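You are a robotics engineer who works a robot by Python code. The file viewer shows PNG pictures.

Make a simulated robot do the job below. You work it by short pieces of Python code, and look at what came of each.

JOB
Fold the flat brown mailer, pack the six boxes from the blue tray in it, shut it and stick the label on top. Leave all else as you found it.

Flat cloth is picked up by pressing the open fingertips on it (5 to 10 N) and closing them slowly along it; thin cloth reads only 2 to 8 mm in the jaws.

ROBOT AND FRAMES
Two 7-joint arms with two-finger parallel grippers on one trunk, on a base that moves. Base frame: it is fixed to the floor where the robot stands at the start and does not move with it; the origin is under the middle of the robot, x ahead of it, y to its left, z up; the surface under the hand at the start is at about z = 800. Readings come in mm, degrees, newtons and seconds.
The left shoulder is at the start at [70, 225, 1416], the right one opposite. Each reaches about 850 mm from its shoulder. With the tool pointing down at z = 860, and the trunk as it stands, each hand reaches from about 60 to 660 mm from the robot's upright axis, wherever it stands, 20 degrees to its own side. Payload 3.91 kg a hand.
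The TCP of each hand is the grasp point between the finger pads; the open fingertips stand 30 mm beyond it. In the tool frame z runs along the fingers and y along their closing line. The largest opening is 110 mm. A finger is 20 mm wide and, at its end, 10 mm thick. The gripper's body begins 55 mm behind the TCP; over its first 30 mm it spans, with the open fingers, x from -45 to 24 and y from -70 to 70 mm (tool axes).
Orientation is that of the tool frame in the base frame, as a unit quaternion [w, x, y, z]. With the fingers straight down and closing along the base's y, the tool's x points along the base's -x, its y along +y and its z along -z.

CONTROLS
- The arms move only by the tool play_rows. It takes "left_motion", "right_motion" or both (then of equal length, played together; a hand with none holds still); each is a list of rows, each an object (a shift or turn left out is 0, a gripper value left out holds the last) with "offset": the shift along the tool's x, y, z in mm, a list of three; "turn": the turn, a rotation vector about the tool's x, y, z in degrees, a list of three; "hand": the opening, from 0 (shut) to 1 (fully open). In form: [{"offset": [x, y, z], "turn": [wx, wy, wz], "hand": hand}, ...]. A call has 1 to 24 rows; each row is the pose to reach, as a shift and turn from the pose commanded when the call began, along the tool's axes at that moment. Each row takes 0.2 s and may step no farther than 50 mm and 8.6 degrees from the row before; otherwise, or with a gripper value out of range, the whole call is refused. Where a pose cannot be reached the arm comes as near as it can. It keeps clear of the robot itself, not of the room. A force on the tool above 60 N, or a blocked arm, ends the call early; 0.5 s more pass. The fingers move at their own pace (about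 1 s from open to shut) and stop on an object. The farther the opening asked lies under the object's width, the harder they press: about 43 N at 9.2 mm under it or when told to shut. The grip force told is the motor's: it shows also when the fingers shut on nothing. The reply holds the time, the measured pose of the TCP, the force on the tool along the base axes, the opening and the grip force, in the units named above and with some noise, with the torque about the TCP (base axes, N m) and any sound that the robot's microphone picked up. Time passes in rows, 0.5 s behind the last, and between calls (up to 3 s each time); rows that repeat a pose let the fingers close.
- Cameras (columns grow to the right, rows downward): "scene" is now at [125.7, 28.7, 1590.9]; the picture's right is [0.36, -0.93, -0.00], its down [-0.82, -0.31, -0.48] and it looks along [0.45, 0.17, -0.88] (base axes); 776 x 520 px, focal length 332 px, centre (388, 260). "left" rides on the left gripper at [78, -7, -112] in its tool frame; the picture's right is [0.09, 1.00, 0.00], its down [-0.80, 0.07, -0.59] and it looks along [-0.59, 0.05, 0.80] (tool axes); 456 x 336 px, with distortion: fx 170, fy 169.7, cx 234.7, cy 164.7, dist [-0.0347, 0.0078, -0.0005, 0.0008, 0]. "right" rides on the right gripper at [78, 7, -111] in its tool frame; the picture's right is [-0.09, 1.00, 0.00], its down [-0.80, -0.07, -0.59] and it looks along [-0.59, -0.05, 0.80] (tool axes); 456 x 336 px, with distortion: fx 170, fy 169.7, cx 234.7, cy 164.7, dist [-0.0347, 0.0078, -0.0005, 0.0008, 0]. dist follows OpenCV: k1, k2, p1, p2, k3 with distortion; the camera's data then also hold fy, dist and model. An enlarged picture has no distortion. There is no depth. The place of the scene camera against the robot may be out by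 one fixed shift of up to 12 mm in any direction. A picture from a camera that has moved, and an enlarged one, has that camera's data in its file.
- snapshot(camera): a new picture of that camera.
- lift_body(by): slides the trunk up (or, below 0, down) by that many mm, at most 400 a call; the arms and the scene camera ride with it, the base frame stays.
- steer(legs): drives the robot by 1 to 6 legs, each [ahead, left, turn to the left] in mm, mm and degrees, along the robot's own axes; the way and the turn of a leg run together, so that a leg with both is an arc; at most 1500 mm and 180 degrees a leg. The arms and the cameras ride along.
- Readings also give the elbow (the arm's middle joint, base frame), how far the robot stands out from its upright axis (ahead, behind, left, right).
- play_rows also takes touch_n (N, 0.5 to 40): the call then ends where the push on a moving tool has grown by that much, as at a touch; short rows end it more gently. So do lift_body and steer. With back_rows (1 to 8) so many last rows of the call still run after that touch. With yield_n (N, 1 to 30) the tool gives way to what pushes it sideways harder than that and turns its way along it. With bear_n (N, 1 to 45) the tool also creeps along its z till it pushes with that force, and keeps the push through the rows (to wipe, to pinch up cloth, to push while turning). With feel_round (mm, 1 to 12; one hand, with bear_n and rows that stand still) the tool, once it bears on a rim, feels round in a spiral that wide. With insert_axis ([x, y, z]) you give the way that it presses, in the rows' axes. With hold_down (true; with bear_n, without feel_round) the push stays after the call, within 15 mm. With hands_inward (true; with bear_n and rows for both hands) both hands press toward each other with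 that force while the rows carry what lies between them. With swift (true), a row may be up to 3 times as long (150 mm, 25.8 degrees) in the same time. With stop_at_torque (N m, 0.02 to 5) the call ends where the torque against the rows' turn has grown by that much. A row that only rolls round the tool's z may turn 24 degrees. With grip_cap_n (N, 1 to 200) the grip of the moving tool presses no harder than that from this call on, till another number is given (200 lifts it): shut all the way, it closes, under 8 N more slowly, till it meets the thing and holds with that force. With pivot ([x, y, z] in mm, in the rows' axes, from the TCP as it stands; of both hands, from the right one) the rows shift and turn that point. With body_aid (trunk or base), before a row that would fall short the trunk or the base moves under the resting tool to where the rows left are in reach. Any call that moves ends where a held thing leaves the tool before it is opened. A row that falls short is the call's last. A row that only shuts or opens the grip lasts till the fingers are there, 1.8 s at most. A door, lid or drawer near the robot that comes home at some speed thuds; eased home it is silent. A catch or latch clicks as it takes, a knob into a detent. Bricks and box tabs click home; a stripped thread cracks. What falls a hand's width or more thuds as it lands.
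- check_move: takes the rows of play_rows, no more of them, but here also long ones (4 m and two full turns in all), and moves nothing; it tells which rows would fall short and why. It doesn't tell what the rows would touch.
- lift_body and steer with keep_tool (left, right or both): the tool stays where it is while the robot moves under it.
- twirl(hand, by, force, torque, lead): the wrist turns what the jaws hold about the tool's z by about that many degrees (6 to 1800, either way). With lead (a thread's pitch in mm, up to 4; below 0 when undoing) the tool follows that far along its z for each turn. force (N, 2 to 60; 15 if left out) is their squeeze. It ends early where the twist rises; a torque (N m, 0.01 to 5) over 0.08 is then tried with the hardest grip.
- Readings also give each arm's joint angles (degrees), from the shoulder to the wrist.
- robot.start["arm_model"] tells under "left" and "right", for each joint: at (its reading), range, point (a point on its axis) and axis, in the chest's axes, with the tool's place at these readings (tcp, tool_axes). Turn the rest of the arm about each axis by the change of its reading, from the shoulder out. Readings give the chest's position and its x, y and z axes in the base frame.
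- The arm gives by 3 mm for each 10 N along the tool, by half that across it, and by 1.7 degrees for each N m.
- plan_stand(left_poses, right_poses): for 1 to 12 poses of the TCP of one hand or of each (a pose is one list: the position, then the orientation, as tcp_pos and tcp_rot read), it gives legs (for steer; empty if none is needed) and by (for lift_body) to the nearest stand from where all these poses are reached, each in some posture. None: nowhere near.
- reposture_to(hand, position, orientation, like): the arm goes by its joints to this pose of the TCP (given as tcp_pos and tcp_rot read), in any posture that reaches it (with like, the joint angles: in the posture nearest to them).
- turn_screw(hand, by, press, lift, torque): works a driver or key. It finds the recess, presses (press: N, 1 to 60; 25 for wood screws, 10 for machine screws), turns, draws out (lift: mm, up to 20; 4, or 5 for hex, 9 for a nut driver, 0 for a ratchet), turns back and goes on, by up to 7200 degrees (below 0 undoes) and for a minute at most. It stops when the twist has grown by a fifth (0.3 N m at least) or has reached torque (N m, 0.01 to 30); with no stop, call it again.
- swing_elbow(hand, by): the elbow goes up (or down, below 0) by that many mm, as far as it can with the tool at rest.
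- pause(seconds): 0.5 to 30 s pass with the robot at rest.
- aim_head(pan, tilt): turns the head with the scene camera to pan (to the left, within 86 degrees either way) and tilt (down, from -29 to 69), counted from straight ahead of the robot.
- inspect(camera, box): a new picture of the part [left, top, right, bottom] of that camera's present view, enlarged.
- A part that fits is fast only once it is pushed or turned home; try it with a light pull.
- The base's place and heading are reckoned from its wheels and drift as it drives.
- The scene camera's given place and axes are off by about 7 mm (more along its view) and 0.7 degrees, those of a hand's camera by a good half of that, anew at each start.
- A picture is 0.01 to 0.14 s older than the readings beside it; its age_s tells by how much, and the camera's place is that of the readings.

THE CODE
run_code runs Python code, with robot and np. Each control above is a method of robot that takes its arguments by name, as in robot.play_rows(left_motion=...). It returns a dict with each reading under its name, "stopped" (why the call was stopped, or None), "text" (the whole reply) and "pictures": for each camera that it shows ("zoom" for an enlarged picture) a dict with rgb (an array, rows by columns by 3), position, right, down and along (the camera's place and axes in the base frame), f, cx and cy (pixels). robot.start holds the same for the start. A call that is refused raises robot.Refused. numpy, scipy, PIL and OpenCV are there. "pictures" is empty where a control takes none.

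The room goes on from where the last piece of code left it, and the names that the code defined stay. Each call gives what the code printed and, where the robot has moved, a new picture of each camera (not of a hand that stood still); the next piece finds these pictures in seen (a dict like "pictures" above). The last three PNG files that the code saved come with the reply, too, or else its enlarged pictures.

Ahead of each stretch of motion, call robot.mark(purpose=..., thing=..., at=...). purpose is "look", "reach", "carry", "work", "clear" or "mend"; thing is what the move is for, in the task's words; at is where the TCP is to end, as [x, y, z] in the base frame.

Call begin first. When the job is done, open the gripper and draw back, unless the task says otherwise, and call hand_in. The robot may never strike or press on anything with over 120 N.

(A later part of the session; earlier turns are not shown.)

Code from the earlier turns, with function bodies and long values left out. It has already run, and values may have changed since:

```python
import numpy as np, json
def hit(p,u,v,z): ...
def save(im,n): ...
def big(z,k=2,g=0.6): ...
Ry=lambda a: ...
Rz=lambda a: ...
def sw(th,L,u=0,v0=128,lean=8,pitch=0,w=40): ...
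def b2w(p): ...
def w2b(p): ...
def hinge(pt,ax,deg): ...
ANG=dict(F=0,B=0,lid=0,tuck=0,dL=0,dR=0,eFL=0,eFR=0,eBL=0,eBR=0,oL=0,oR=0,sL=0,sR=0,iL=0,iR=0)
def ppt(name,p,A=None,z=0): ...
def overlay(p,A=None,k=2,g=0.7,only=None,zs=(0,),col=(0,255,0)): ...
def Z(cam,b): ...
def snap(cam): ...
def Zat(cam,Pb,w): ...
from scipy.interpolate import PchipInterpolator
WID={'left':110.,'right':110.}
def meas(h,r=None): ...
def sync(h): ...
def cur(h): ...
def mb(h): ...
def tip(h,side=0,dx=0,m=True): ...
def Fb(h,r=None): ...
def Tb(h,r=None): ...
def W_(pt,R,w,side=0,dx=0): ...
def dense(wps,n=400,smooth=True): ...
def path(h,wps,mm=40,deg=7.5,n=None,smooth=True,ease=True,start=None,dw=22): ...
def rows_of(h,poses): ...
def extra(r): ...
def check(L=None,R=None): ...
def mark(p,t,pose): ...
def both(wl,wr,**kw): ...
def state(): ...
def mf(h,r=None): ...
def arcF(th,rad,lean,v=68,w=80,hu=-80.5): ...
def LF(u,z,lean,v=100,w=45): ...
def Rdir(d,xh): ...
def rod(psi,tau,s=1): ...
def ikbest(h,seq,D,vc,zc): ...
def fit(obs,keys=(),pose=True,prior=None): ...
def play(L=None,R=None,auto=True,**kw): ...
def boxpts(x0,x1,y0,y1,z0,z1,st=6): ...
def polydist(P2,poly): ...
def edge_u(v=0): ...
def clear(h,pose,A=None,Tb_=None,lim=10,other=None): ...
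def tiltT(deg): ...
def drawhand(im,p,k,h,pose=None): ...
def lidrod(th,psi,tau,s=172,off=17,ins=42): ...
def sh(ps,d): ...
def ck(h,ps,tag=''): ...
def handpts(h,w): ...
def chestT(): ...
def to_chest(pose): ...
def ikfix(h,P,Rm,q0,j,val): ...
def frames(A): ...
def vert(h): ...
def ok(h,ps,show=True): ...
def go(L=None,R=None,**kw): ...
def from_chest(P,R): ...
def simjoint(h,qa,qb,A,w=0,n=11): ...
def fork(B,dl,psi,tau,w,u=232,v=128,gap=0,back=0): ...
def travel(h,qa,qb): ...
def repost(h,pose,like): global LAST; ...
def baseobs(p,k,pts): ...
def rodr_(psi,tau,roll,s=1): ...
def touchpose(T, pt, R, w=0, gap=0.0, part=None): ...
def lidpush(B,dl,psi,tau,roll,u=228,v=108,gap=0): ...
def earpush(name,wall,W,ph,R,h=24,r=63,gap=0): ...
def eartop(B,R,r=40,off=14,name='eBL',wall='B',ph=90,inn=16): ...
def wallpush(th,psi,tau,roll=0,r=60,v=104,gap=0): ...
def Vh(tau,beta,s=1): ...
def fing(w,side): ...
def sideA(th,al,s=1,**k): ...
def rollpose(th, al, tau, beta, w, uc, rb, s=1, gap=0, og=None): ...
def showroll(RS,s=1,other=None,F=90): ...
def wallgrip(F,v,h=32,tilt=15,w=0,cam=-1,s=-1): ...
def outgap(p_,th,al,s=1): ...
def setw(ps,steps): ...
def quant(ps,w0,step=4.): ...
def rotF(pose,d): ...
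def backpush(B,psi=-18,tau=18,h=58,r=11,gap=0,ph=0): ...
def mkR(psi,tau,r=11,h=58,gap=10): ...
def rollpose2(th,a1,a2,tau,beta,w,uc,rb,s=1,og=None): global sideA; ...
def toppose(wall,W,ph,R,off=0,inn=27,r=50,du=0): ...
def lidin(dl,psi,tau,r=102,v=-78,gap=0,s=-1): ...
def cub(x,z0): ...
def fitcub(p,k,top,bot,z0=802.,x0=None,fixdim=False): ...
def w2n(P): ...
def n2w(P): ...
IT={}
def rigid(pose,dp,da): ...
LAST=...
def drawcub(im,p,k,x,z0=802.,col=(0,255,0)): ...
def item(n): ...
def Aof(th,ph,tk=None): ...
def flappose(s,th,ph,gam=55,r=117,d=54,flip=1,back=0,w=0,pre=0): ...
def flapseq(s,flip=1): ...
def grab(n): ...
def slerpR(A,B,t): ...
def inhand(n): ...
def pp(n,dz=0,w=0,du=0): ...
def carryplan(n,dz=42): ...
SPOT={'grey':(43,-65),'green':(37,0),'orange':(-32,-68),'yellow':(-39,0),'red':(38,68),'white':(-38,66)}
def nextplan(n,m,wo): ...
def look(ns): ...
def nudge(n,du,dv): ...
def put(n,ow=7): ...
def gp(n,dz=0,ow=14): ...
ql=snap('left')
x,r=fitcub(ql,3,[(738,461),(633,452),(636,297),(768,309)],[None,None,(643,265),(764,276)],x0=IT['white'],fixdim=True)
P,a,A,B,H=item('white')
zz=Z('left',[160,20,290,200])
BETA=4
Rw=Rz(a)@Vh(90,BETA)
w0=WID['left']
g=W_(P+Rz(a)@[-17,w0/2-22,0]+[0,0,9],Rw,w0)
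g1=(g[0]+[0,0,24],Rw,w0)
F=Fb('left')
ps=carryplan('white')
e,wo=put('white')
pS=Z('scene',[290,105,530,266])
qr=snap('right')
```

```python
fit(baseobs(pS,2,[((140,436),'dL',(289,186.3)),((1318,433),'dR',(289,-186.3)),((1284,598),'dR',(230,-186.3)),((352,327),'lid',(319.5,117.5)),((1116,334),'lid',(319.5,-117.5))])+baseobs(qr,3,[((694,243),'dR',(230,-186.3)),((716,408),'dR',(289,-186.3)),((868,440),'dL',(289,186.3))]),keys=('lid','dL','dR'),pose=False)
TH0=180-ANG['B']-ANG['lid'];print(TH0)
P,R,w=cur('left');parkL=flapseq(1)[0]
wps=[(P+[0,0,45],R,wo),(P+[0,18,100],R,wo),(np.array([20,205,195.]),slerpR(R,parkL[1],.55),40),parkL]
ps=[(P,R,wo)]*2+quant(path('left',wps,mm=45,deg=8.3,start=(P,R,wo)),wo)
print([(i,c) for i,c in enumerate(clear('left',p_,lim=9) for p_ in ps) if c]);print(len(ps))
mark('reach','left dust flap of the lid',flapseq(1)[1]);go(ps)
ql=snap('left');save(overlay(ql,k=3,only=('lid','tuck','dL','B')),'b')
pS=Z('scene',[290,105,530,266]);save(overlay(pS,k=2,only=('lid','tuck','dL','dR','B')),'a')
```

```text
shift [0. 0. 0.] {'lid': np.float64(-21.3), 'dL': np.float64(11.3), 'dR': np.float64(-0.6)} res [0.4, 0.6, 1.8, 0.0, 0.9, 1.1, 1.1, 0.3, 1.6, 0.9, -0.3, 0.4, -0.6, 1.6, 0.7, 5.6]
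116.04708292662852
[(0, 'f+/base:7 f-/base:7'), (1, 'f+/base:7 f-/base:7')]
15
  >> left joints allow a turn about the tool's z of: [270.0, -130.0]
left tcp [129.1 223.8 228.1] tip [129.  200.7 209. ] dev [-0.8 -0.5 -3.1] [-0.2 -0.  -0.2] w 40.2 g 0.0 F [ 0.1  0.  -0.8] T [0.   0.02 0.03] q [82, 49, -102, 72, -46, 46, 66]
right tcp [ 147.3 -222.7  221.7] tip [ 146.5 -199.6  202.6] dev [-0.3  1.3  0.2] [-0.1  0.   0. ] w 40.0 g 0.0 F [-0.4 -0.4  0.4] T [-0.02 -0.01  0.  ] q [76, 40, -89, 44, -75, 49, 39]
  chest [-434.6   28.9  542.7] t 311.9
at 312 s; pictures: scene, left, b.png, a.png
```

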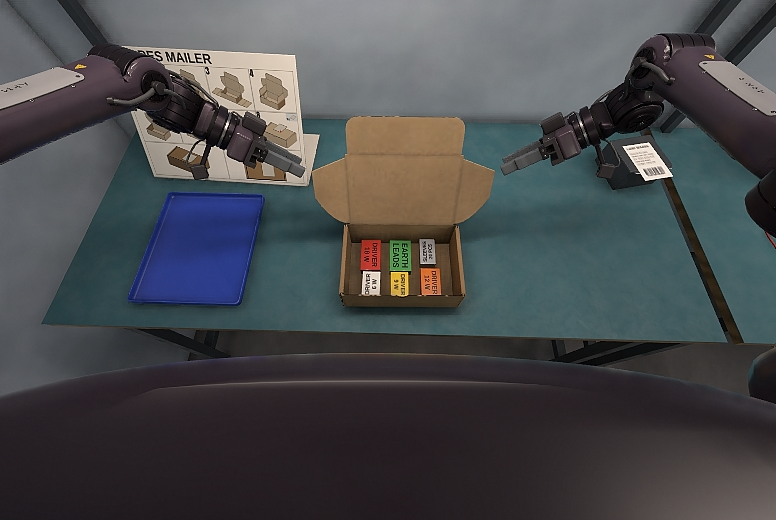

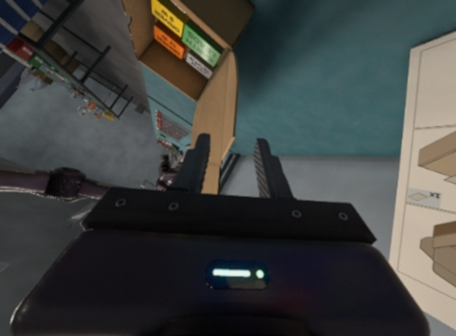

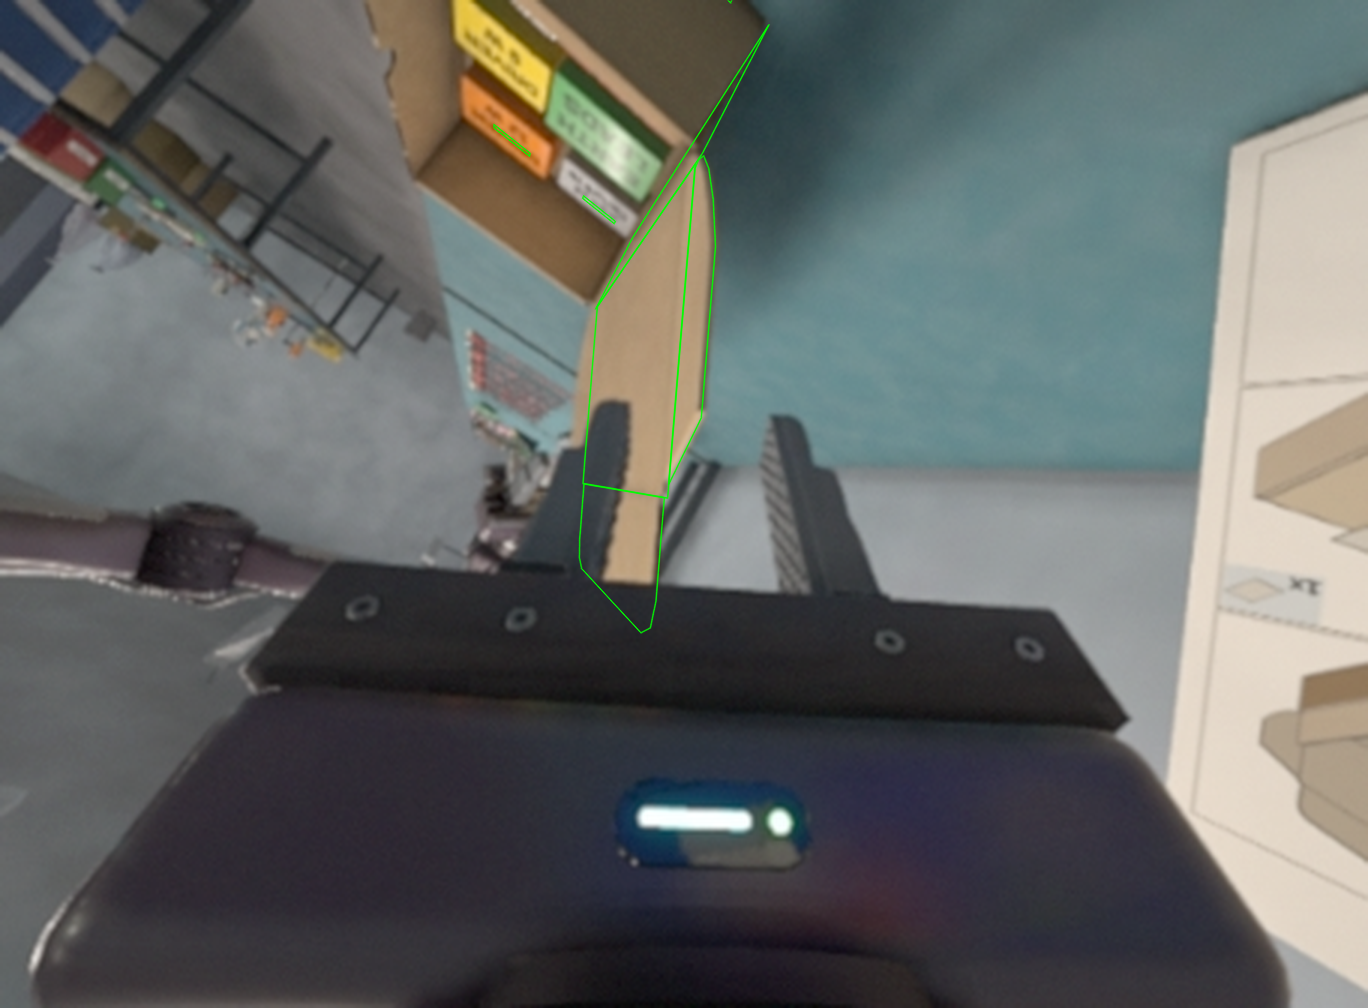

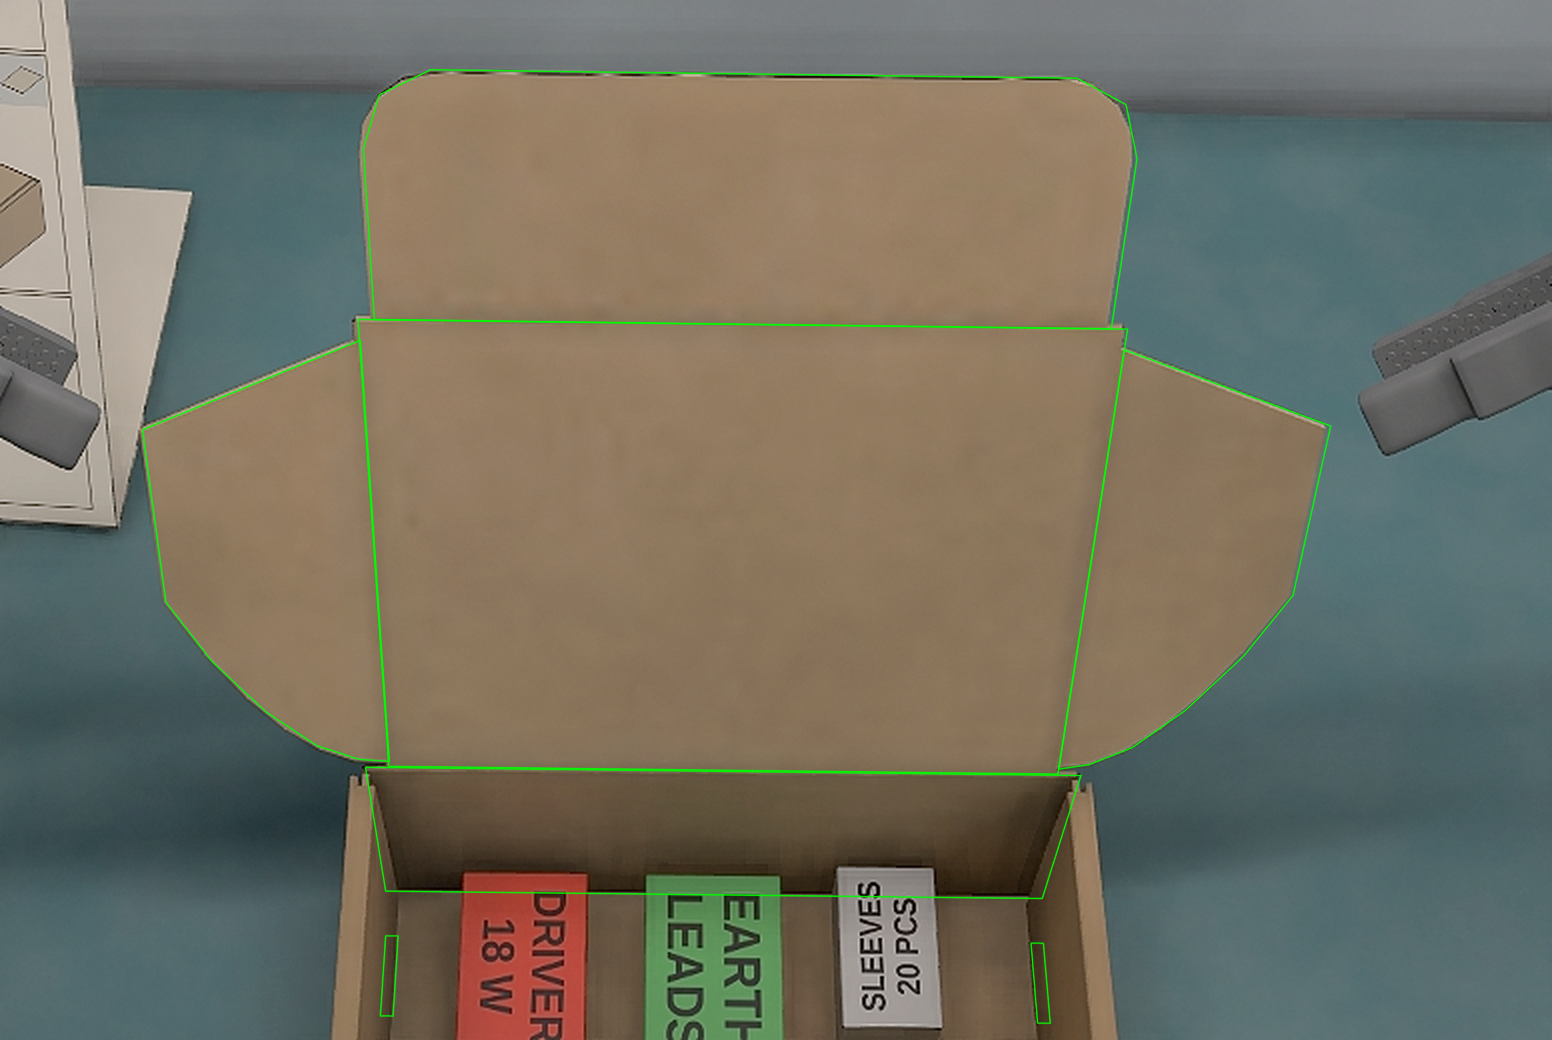

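```python
GAM=44
def Aof(th,ph,tk=None,B=None):
    B=ANG['B'] if B is None else B
    A=dict(ANG,B=B,lid=180-th-B,dL=ph,dR=ph)
    if tk is not None:A['tuck']=tk
    return A
def foldposes(s,kn,n):
    kn=np.array(kn,float);c=np.r_[0,np.cumsum(np.linalg.norm(np.diff(kn,axis=0),axis=1))]
    w=np.ones(n);w[0]=w[-1]=.5;t=np.cumsum(w)/w.sum()*c[-1]
    return [flappose(s,th,ph,GAM) for th,ph in PchipInterpolator(c,kn)(t)]
AP={};
for h,s in(('left',1),('right',-1)):
    ph0=ANG['dL' if s>0 else 'dR']
    a1=flappose(s,TH0,ph0,GAM,back=32,pre=20-ph0,w=40);a2=flappose(s,TH0,ph0,GAM,pre=20-ph0,w=40);AP[h]=[a1,a2]
L,R=both(AP['left'],AP['right'],mm=22,deg=5)
KN=[(TH0+1,20),(111,45),(101,72),(90,88),(80,93)]
for h,s,ps in(('left',1,L),('right',-1,R)):
    print(h,[clear(h,p_,lim=14) for p_ in ps])
    seq=[ps[-1]]+foldposes(s,KN,14)+foldposes(s,[(80,93),(44,92)],8)
    print(robot.check_move(**{h+'_motion':rows_of(h,seq)})['text'][:400])
    for th,ph in[(101,72),(80,93),(60,92),(44,92)]:print('  ',th,clear(h,flappose(s,th,ph,GAM,w=3),A=Aof(th,ph),lim=25))
```

```text
left ['', '', '', '', '']
left hand would fall short: row 22, 23 (row 22: joint 3, 6, 7 at its end (1 is at the shoulder); short by 10.0 mm and 4.0 degrees; another posture of the arm reaches the last pose; with body_aid the robot looks for a place from which the rows are in reach)
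   101 f+/dL:0 f-/dL:-0
   80 f+/dL:0 f-/dL:-0
   60 f+/dL:-0 f-/dL:-0
   44 f+/dL:-0 f-/dL:0 body/F:24 cam/table:23
right ['', '', 'f-/dR:13', 'f+/dR:14 f-/dR:13', 'f+/dR:11 f-/dR:13']
every row is in reach
   101 f+/dR:-0 f-/dR:0
   80 f+/dR:-0 f-/dR:0
   60 f+/dR:-0 f-/dR:-0
   44 f+/dR:0 f-/dR:-0 body/F:24 cam/table:23
at 312 s; pictures: scene
```

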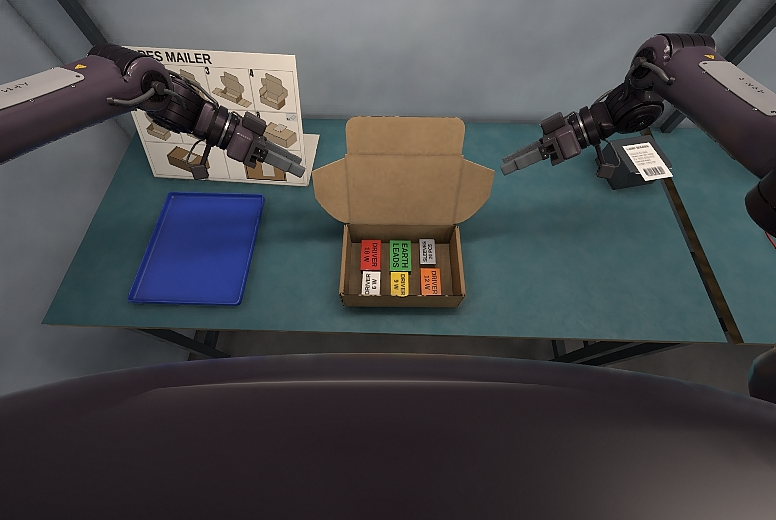

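```python
def foldposes(s,kn,n):
    kn=np.array(kn,float);c=np.r_[0,np.cumsum(np.linalg.norm(np.diff(kn[:,:2],axis=0),axis=1))]
    w=np.ones(n);w[0]=w[-1]=.5;t=np.cumsum(w)/w.sum()*c[-1]
    return [flappose(s,*k) for k in PchipInterpolator(c,kn)(t)]
def test(h,s,kn,kn2):
    ph0=ANG['dL' if s>0 else 'dR'];g=kn[0][2]
    seq=[flappose(s,TH0,ph0,g,pre=20-ph0,w=40)]+foldposes(s,kn,14)+foldposes(s,kn2,8)+[flappose(s,30,92,kn2[-1][2])]
    return robot.check_move(**{h+'_motion':rows_of(h,seq)})['text'][:130]
for g in(44,50,56):
  for nm,k in(('A',[(TH0+1,20),(111,45),(101,72),(90,88),(80,93)]),('B',[(TH0+1,20),(116,50),(112,78),(100,92),(80,93)]),('C',[(TH0+1,20),(102,35),(90,55),(82,75),(78,93)])):
    kn=[(a,b,g) for a,b in k];kn2=[kn[-1],(44,92,min(g,42))]
    print(g,nm,'L:',test('left',1,kn,kn2),'\n       R:',test('right',-1,kn,kn2))
```

```text
44 A L: left hand would fall short: row 22, 23, 24 (row 22: joint 3, 6, 7 at its end (1 is at the shoulder); short by 7.0 mm and 3.0 degre 
       R: every row is in reach
44 B L: left hand would fall short: row 22, 23, 24 (row 22: joint 3, 6, 7 at its end (1 is at the shoulder); short by 7.0 mm and 3.0 degre 
       R: right hand would fall short: row 18, 19, 20, 21, 22, 23, 24 (row 18: joint 3, 7 at its end (1 is at the shoulder); short by 5.0 mm
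44 C L: every row is in reach 
       R: every row is in reach
50 A L: left hand would fall short: row 22, 23, 24 (row 22: joint 3, 6, 7 at its end (1 is at the shoulder); short by 7.0 mm and 2.0 degre 
       R: every row is in reach
50 B L: left hand would fall short: row 22, 23, 24 (row 22: joint 3, 6, 7 at its end (1 is at the shoulder); short by 7.0 mm and 2.0 degre 
       R: right hand would fall short: row 18, 19, 20, 21, 22, 23, 24 (row 18: joint 3, 7 at its end (1 is at the shoulder); short by 13.0 m
50 C L: every row is in reach 
       R: every row is in reach
56 A L: every row is in reach 
       R: every row is in reach
56 B L: left hand would fall short: row 22, 23, 24 (row 22: joint 3, 6, 7 at its end (1 is at the shoulder); short by 11.0 mm and 3.0 degr 
       R: right hand would fall short: row 17, 18, 19, 20, 21, 22, 23, 24 (row 17: joint 3, 7 at its end (1 is at the shoulder); short by 11
56 C L: every row is in reach 
       R: every row is in reach
at 312 s; pictures: scene
```

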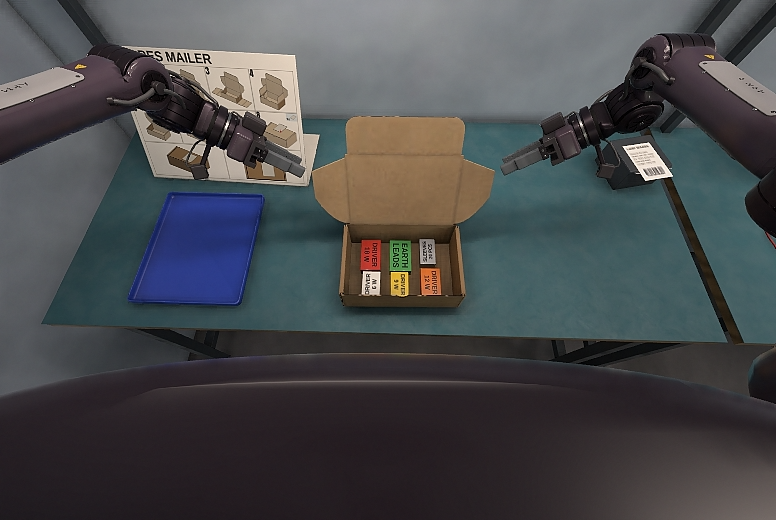

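```python
mark('reach','dust flaps of the lid',AP['left'][1])
go(L,R)
KN=[(TH0+1,20,45),(102,35,45),(90,55,45),(82,75,45),(78,93,45)]
for h,s in(('left',1),('right',-1)):
    T=np.linalg.inv(frames(ANG)['dL' if s>0 else 'dR']);t=T[:3,:3]@tip(h)+T[:3,3];print(h,'tip on flap r,d,n',(t*[1,s,1]-[160,117.5,-1.5]).round(1))
    print(test(h,s,KN,[KN[-1],(44,92,43)]))
save(overlay(snap('left'),k=2,only=('lid','dL')),'a');save(overlay(snap('right'),k=2,only=('lid','dR')),'b')
```

```text
>> left joints allow a turn about the tool's z of: [270.0, -130.0] | right joints allow a turn about the tool's z of: [130.0, -260.0]
left tcp [131.1 182.3 199.3] tip [128.2 162.7 176.8] dev [-0.2  2.   1.5] [0.  0.1 0.3] w 40.2 g 0.1 F [0.  0.  0.4] T [ 0.01 -0.04  0.  ] q [84, 37, -107, 66, -51, 42, 68]
right tcp [ 138.5 -184.3  195.2] tip [ 135.6 -164.7  172.7] dev [-2.9 -3.   2.3] [ 0.1 -0.3  0.1] w 40.0 g 0.0 F [-0.4  0.7  0. ] T [-0.01  0.02  0.  ] q [79, 38, -96, 52, -68, 42, 47]
  chest [-435.7   30.4  543.4] t 314.1
left tip on flap r,d,n [107.5  45.9  -1.2]
every row is in reach
right tip on flap r,d,n [ 1.071e+02  4.720e+01 -1.000e-01]
every row is in reach
at 314 s; pictures: scene, right, left, a.png, b.png
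```

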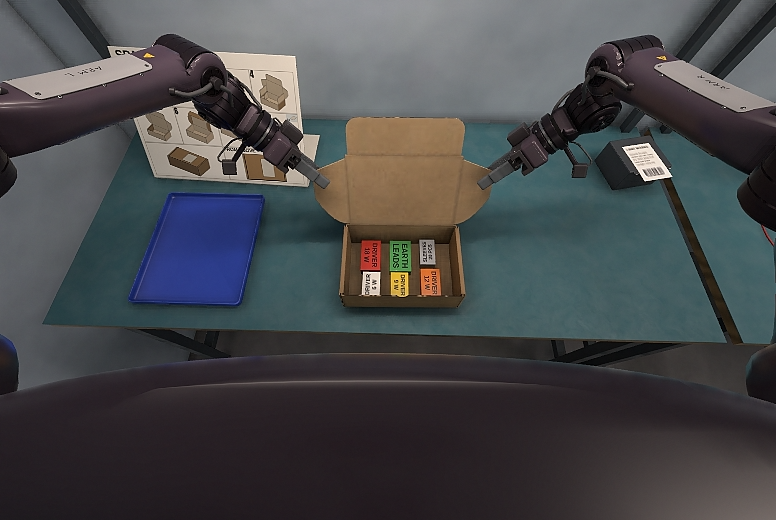

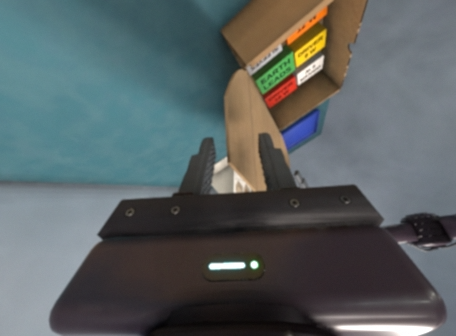

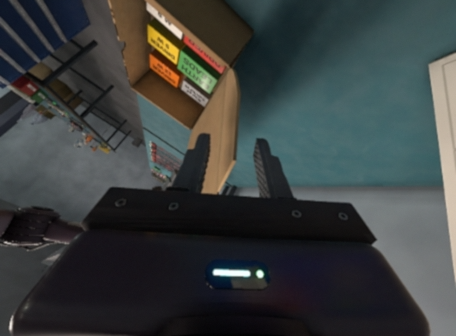

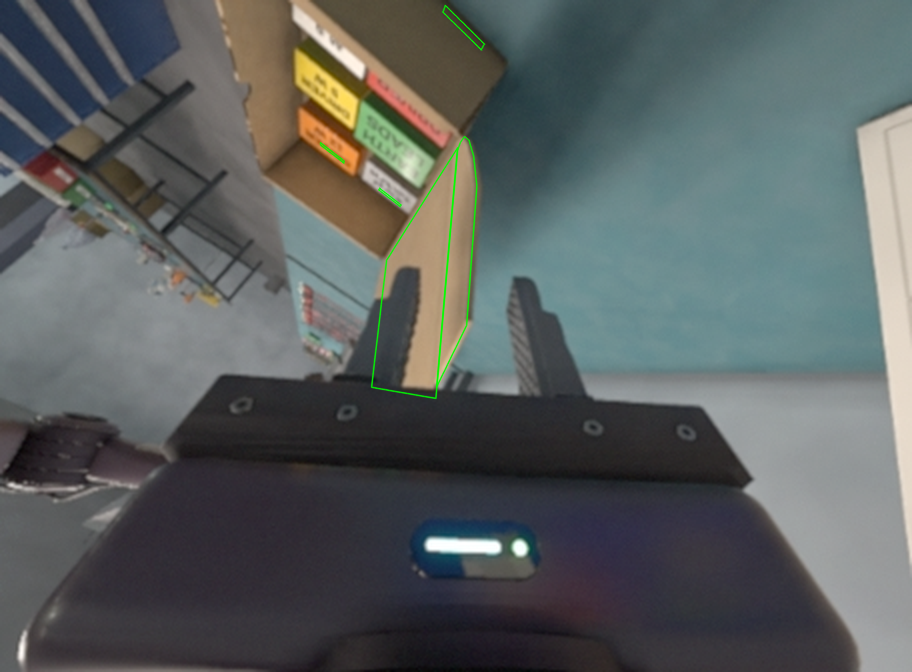

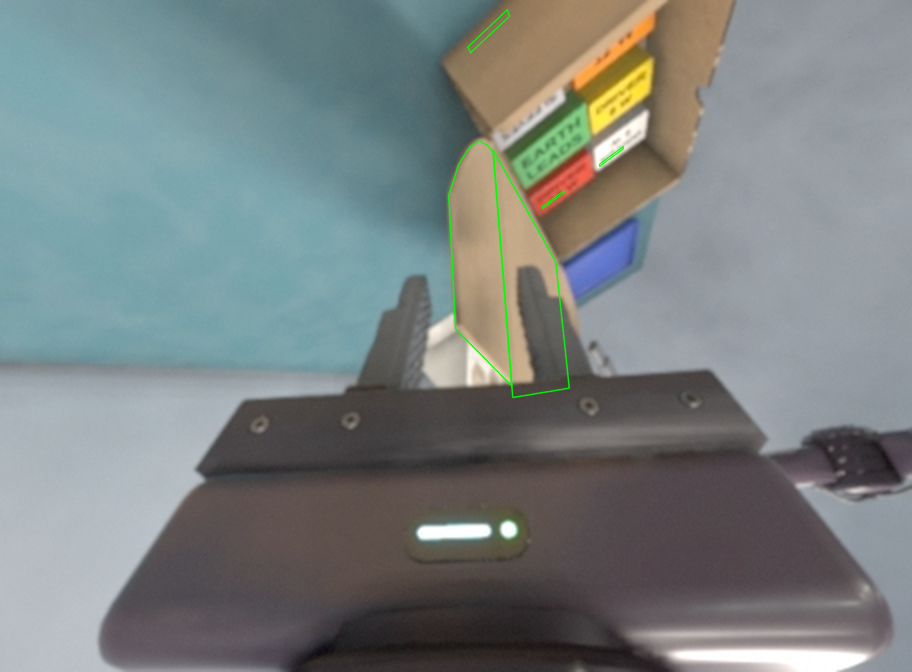

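```python
_fp=flappose
def flappose(s,th,ph,gam=45,**k):
    k.setdefault('r',117.5);k.setdefault('d',55);return _fp(s,th,ph,gam,**k)
k0=(TH0,20,45);eL,eR=flappose(1,*k0),flappose(-1,*k0)
mark('work','dust flaps of the lid',flappose(1,*KN[-1]))
cl=lambda h,e:[(P,R,0) for P,R,w in path(h,[e],n=3,ease=False)]+[e]
go(cl('left',eL),cl('right',eR),auto=False,grip_cap_n=28)
wl_,wr_=LAST['left_gripper_width'],LAST['right_gripper_width']
if wl_<6 and wr_<6:
    KN[0]=k0
    go(foldposes(1,KN,22),foldposes(-1,KN,22),auto=False)
A=Aof(78,93)
pS=Z('scene',[280,130,520,330]);save(overlay(pS,A=A,k=2,only=('lid','tuck','dL','dR','B','F','sL','sR')),'a')
save(overlay(snap('left'),A=A,k=2,only=('lid','dL','dR','sL','sR')),'b');save(overlay(snap('right'),A=A,k=2,only=('lid','dR','dL','sL','sR')),'c')
```

```text
>> left joints allow a turn about the tool's z of: [270.0, -120.0] | right joints allow a turn about the tool's z of: [130.0, -260.0]
left tcp [124.7 178.9 203.2] tip [122.1 159.  180.8] dev [ 0.6 -0.3  1.5] [ 0.3 -0.5  0.1] w 16.0 g 1.2 F [-1.1 -0.5  0.4] T [ 0.01  0.03 -0.01] q [84, 40, -105, 69, -50, 40, 68]
right tcp [ 126.4 -178.4  201.8] tip [ 123.6 -158.6  179.5] dev [2.3 0.7 0.1] [-0.3  0.1 -0.1] w 12.1 g 0.0 F [ 1.  -0.6 -0.9] T [-0.   -0.03 -0.01] q [78, 42, -92, 60, -67, 38, 51]
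  chest [-435.4   30.1  543.4] t 315.3
at 316 s; pictures: scene, right, left, a.png, b.png, c.png
```

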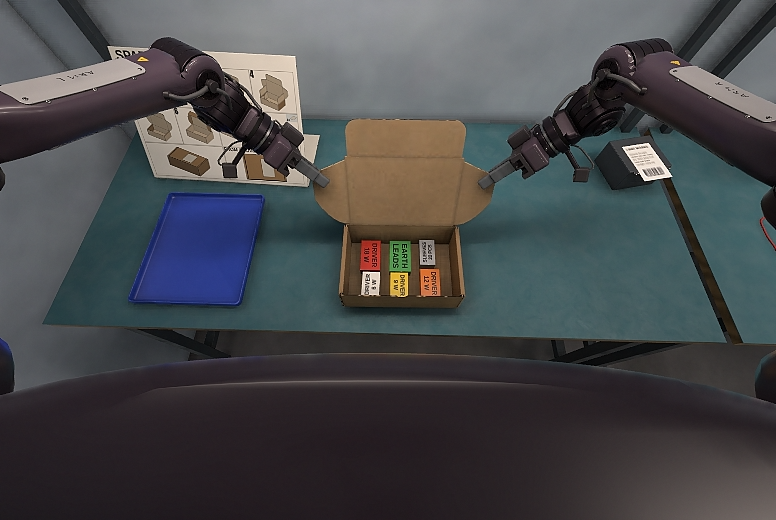

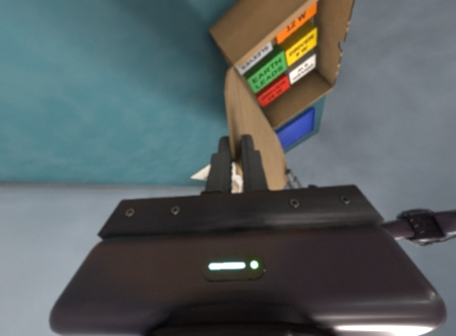

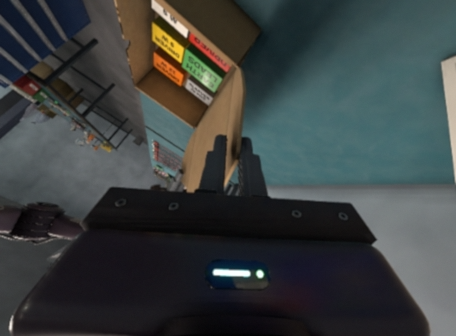

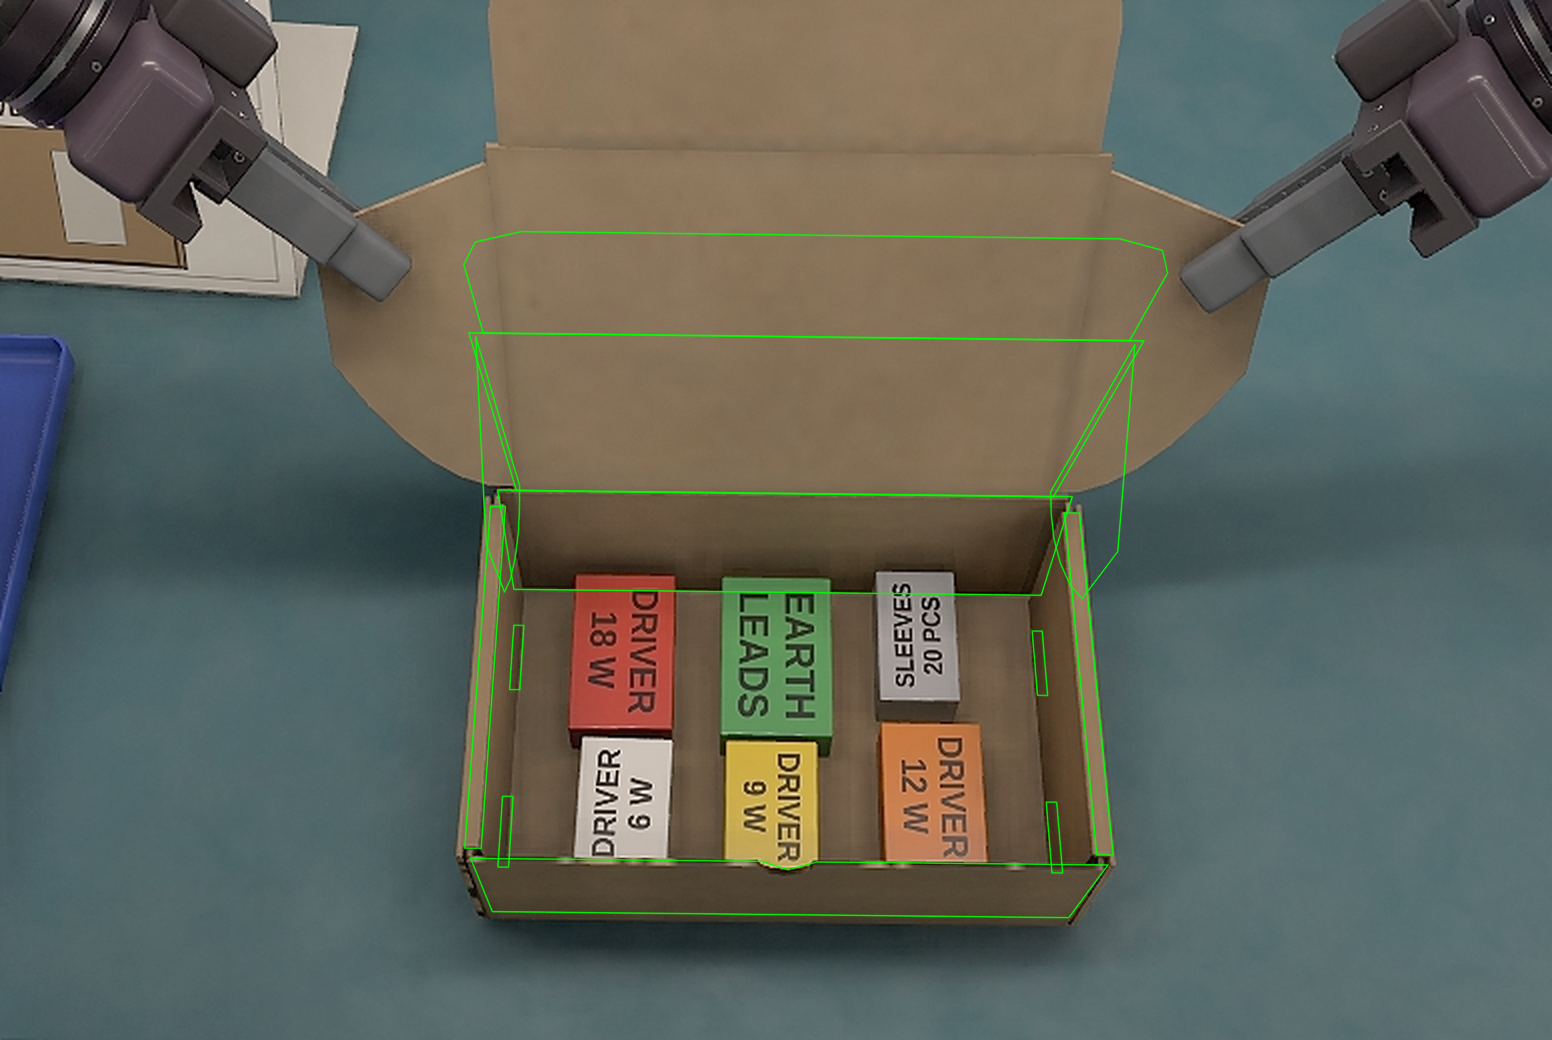

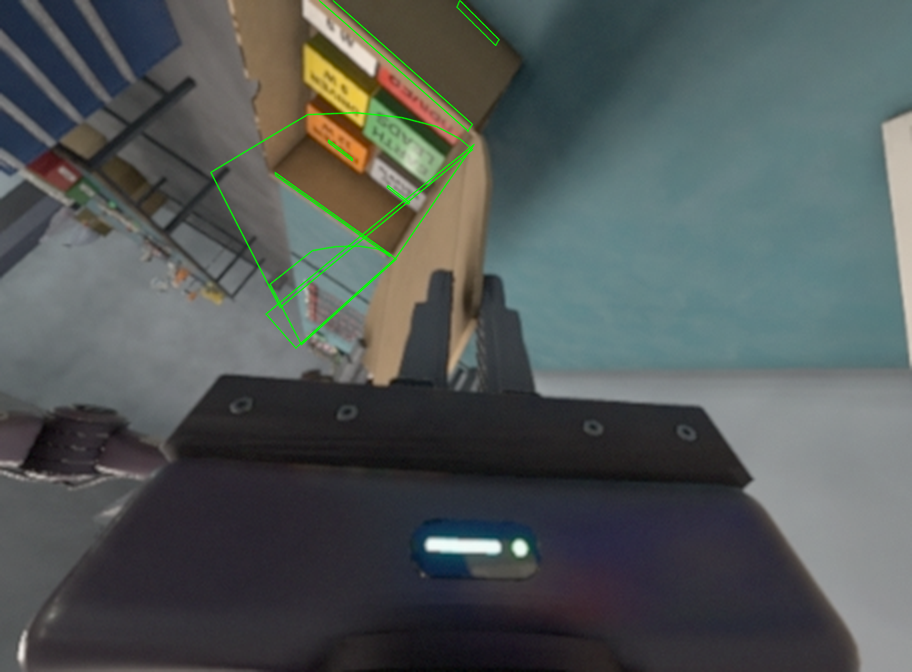

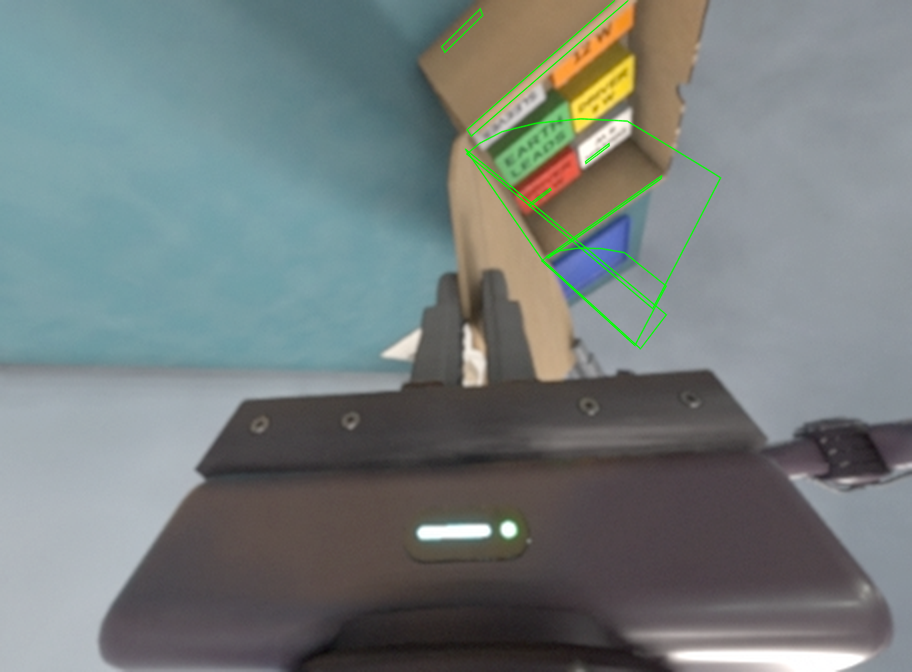

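```python
go([eL]*2,[eR]*2,auto=False)
wl_,wr_=LAST['left_gripper_width'],LAST['right_gripper_width']
if wl_<6 and wr_<6:
    KN[0]=k0
    go(foldposes(1,KN,22),foldposes(-1,KN,22),auto=False)
    A=Aof(78,93)
    pS=Z('scene',[280,130,520,330]);save(overlay(pS,A=A,k=2,only=('lid','tuck','dL','dR','B','F','sL','sR')),'a')
    save(overlay(snap('left'),A=A,k=2,only=('lid','dL','dR','sL','sR')),'b');save(overlay(snap('right'),A=A,k=2,only=('lid','dR','dL','sL','sR')),'c')
```

```text
>> left joints allow a turn about the tool's z of: [270.0, -120.0] | right joints allow a turn about the tool's z of: [130.0, -260.0]
left tcp [124.9 179.1 203.1] tip [121.9 159.2 180.9] dev [ 0.7 -0.   1.4] [-0.1 -0.1 -0.6] w 2.2 g 25.7 F [-0.8 -1.5 -0.2] T [-0.01 -0.03 -0.09] q [84, 39, -105, 68, -51, 41, 68]
right tcp [ 123.4 -177.1  202.6] tip [ 120.3 -157.2  180.4] dev [-0.8  2.1  0.9] [-0.   0.3  0.4] w 2.2 g 26.3 F [-0.4  2.2  1.8] T [ 0.22 -0.    0.12] q [78, 42, -93, 60, -68, 39, 50]
  chest [-435.9   30.8  543.4] t 316.6
  >> left joints allow a turn about the tool's z of: [360.0, -120.0] | right joints allow a turn about the tool's z of: [190.0, -250.0]
left tcp [ -0.3 114.7 187.7] tip [ 25.  115.8 171.7] dev [ 2.3  0.6 -0.7] [ 0.2 -0.7 -0. ] w 2.2 g 26.7 F [0.4 2.1 0.5] T [-0.01 -0.28  0.01] q [77, 23, -144, 117, 75, -86, 65]
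right tcp [  -3.  -115.4  189.7] tip [  22.3 -116.4  173.5] dev [-0.3 -1.4  1.3] [-0.3 -0.3  0.5] w 2.2 g 26.9 F [ 0.4 -1.4  6.8] T [-0.01 -0.15  0.05] q [38, 48, -102, 123, 73, -61, 32]
  chest [-439.    31.3  543.4] t 321.4
at 321 s; pictures: scene, right, left, a.png, b.png, c.png
```

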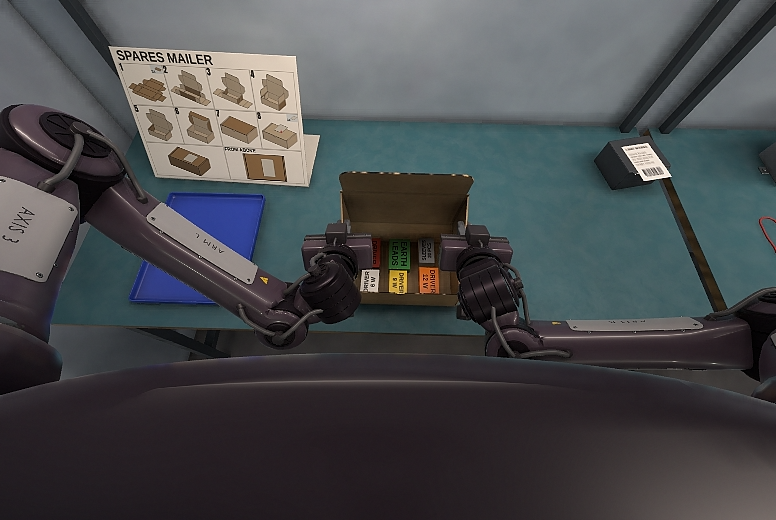

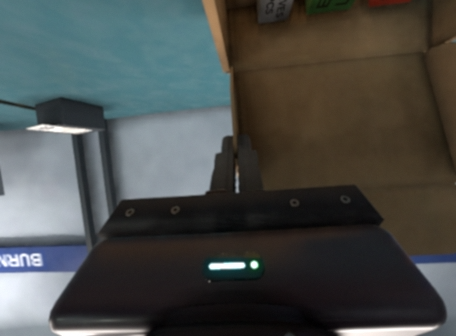

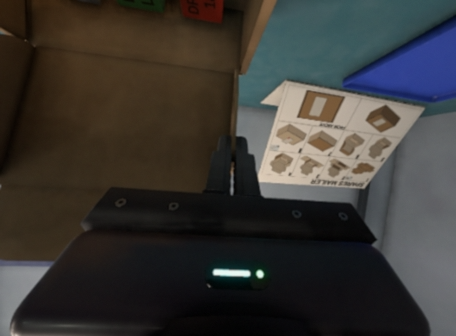

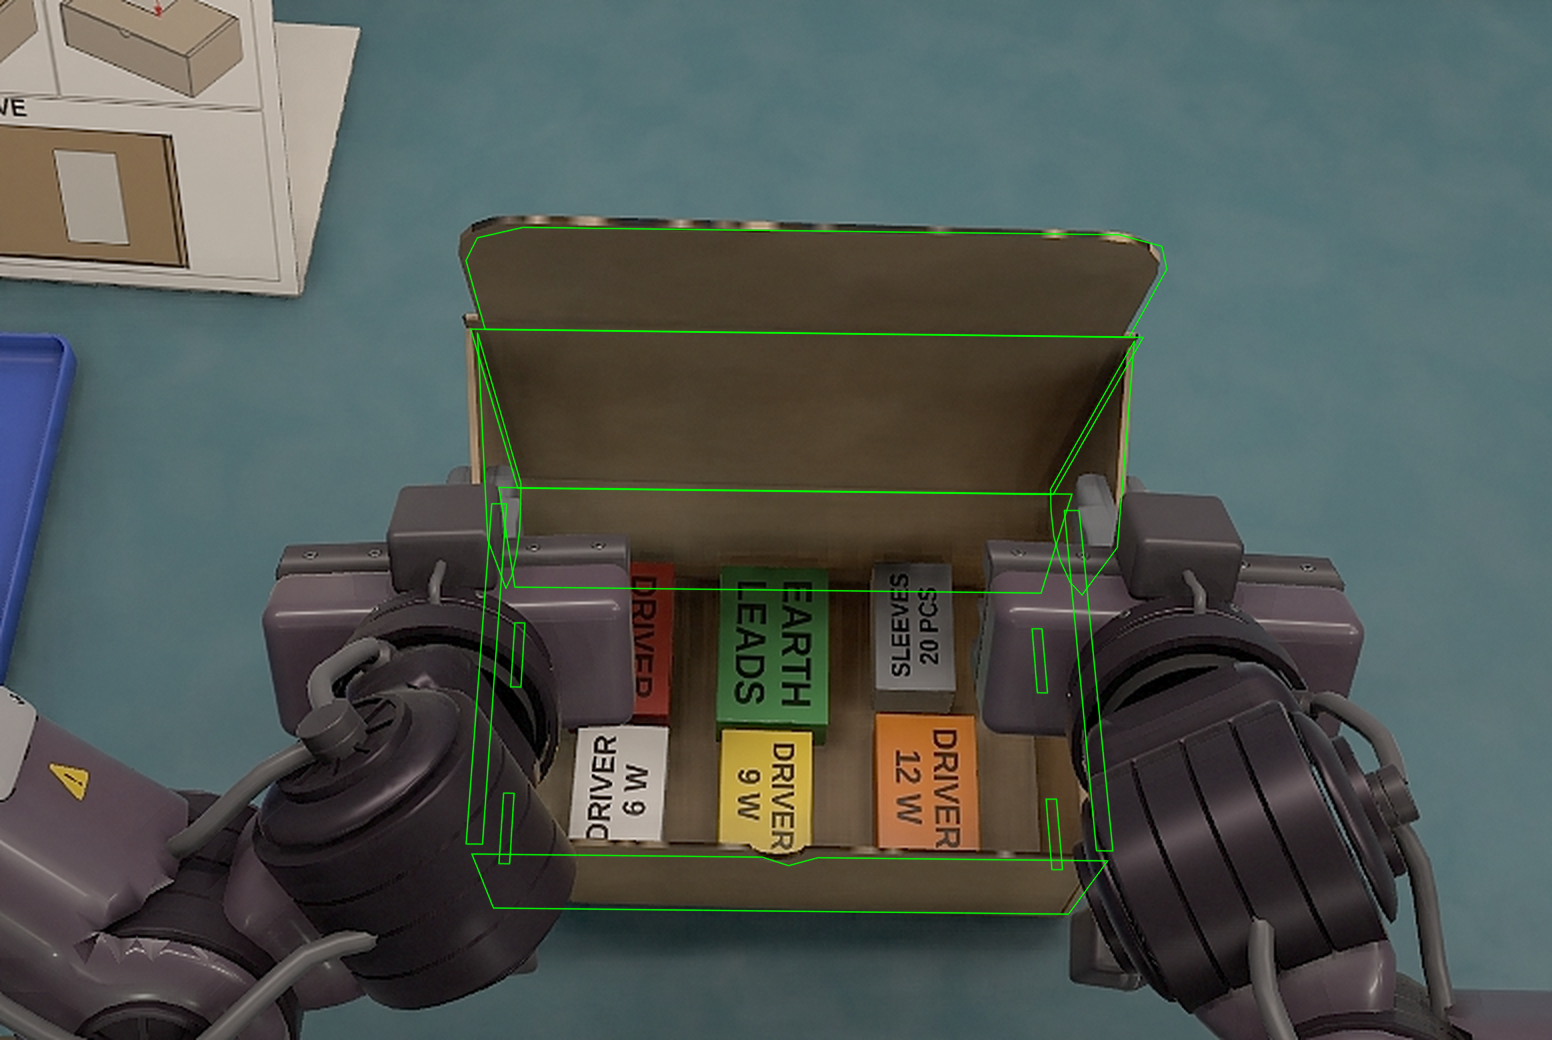

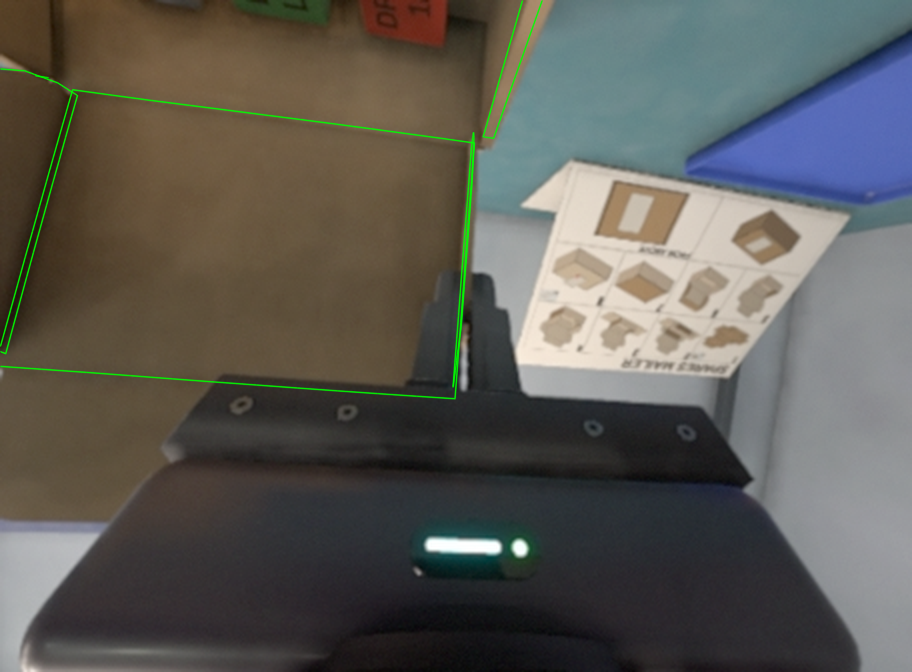

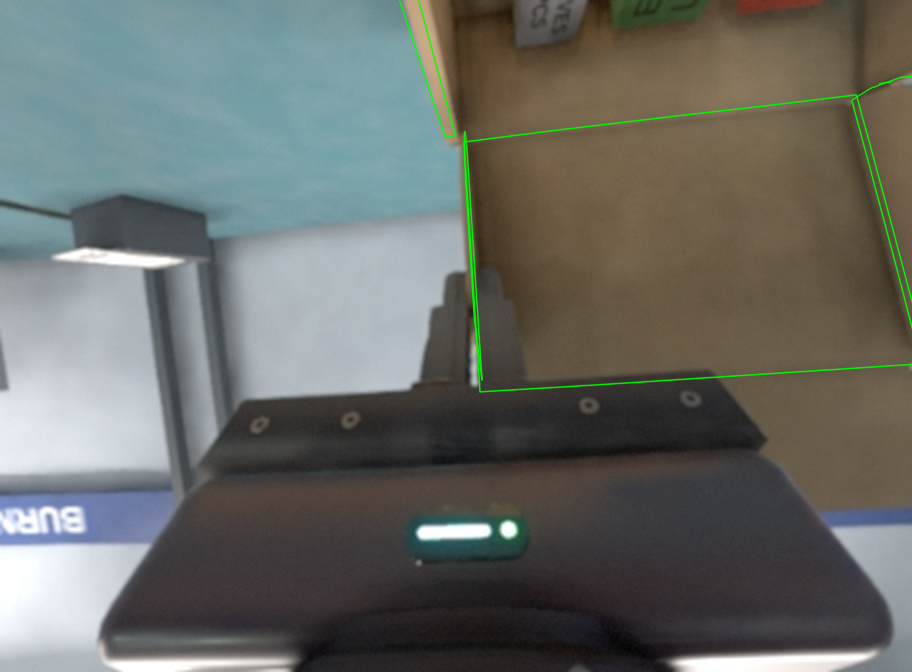

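```python
ANG.update(Aof(78,93))
for h,s in(('left',1),('right',-1)):
    ps=foldposes(s,[(78,93,45),(44,92.5,43)],8)
    print(h,robot.check_move(**{h+'_motion':rows_of(h,ps)})['text'][:300],w2b(LAST[h+'_elbow']).round(0))
```

```text
left left hand would fall short: row 7, 8 (row 7: joint 3, 6, 7 at its end (1 is at the shoulder); short by 11.0 mm and 4.0 degrees; another posture of the arm reaches the last pose; with body_aid the robot looks for a place from which the rows are in reach) [-102.  361.  465.]
right every row is in reach [-242. -403.  370.]
at 321 s; pictures: scene
```

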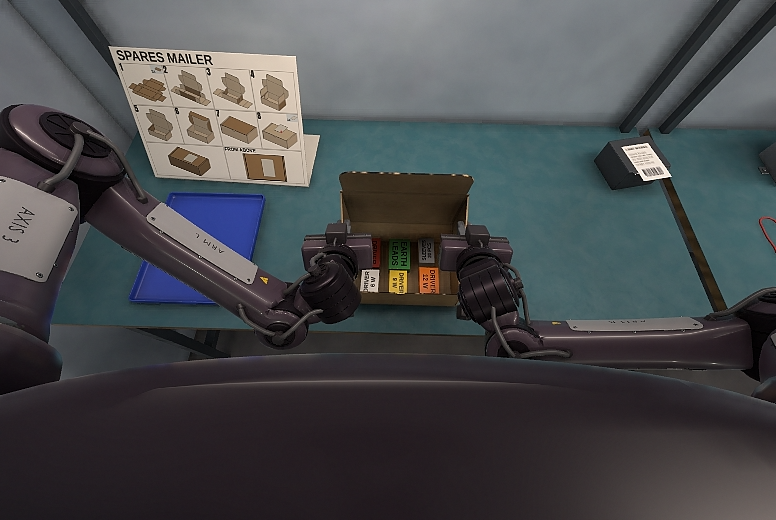

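```python
mark('work','lid of the mailer',flappose(1,44,92.5,43))
LAST=robot.swing_elbow(hand='left',by=-120);extra(LAST);print(LAST['stopped']);state()
for h,s in(('left',1),('right',-1)):
    ps=foldposes(s,[(78,93,45),(44,92.5,43)],8)
    print(h,robot.check_move(**{h+'_motion':rows_of(h,ps)})['text'][:300],w2b(LAST[h+'_elbow']).round(0))
pS=Z('scene',[300,190,500,324]);save(overlay(pS,k=2,only=('lid','dL','dR','B','F','sL','sR')),'a')
ql=Z('left',[160,0,320,118]);qr=Z('right',[150,0,310,118]);save(overlay(ql,k=2,only=('lid','dL','sL','B')),'b');save(overlay(qr,k=2,only=('lid','dR','sR','B')),'c')
```

```text
>> left hand out of reach, approached as far as the arm can: row 1
None
left tcp [ -0.3 114.6 187.8] tip [ 24.9 115.7 171.6] dev [ 2.4  0.5 -0.6] [ 0.2 -0.4 -0.1] w 2.2 g 26.4 F [-0.4  2.1 -0.8] T [ 0.03 -0.45  0.01] q [76, 22, -143, 116, 79, -86, 61]
right tcp [  -2.9 -115.2  189.7] tip [  22.3 -116.2  173.5] dev [-0.2 -1.1  1.3] [-0.3 -0.3  0.5] w 2.2 g 26.7 F [ 0.1 -0.6  7.2] T [-0.03  0.    0.07] q [38, 48, -102, 122, 73, -61, 32]
  chest [-439.1   31.3  543.6] t 322.0
left left hand would fall short: row 7, 8 (row 7: joint 3, 6, 7 at its end (1 is at the shoulder); short by 11.0 mm and 4.0 degrees; another posture of the arm reaches the last pose; with body_aid the robot looks for a place from which the rows are in reach) [-104.  356.  461.]
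right every row is in reach [-242. -403.  370.]
at 322 s; pictures: scene, a.png, b.png, c.png
```

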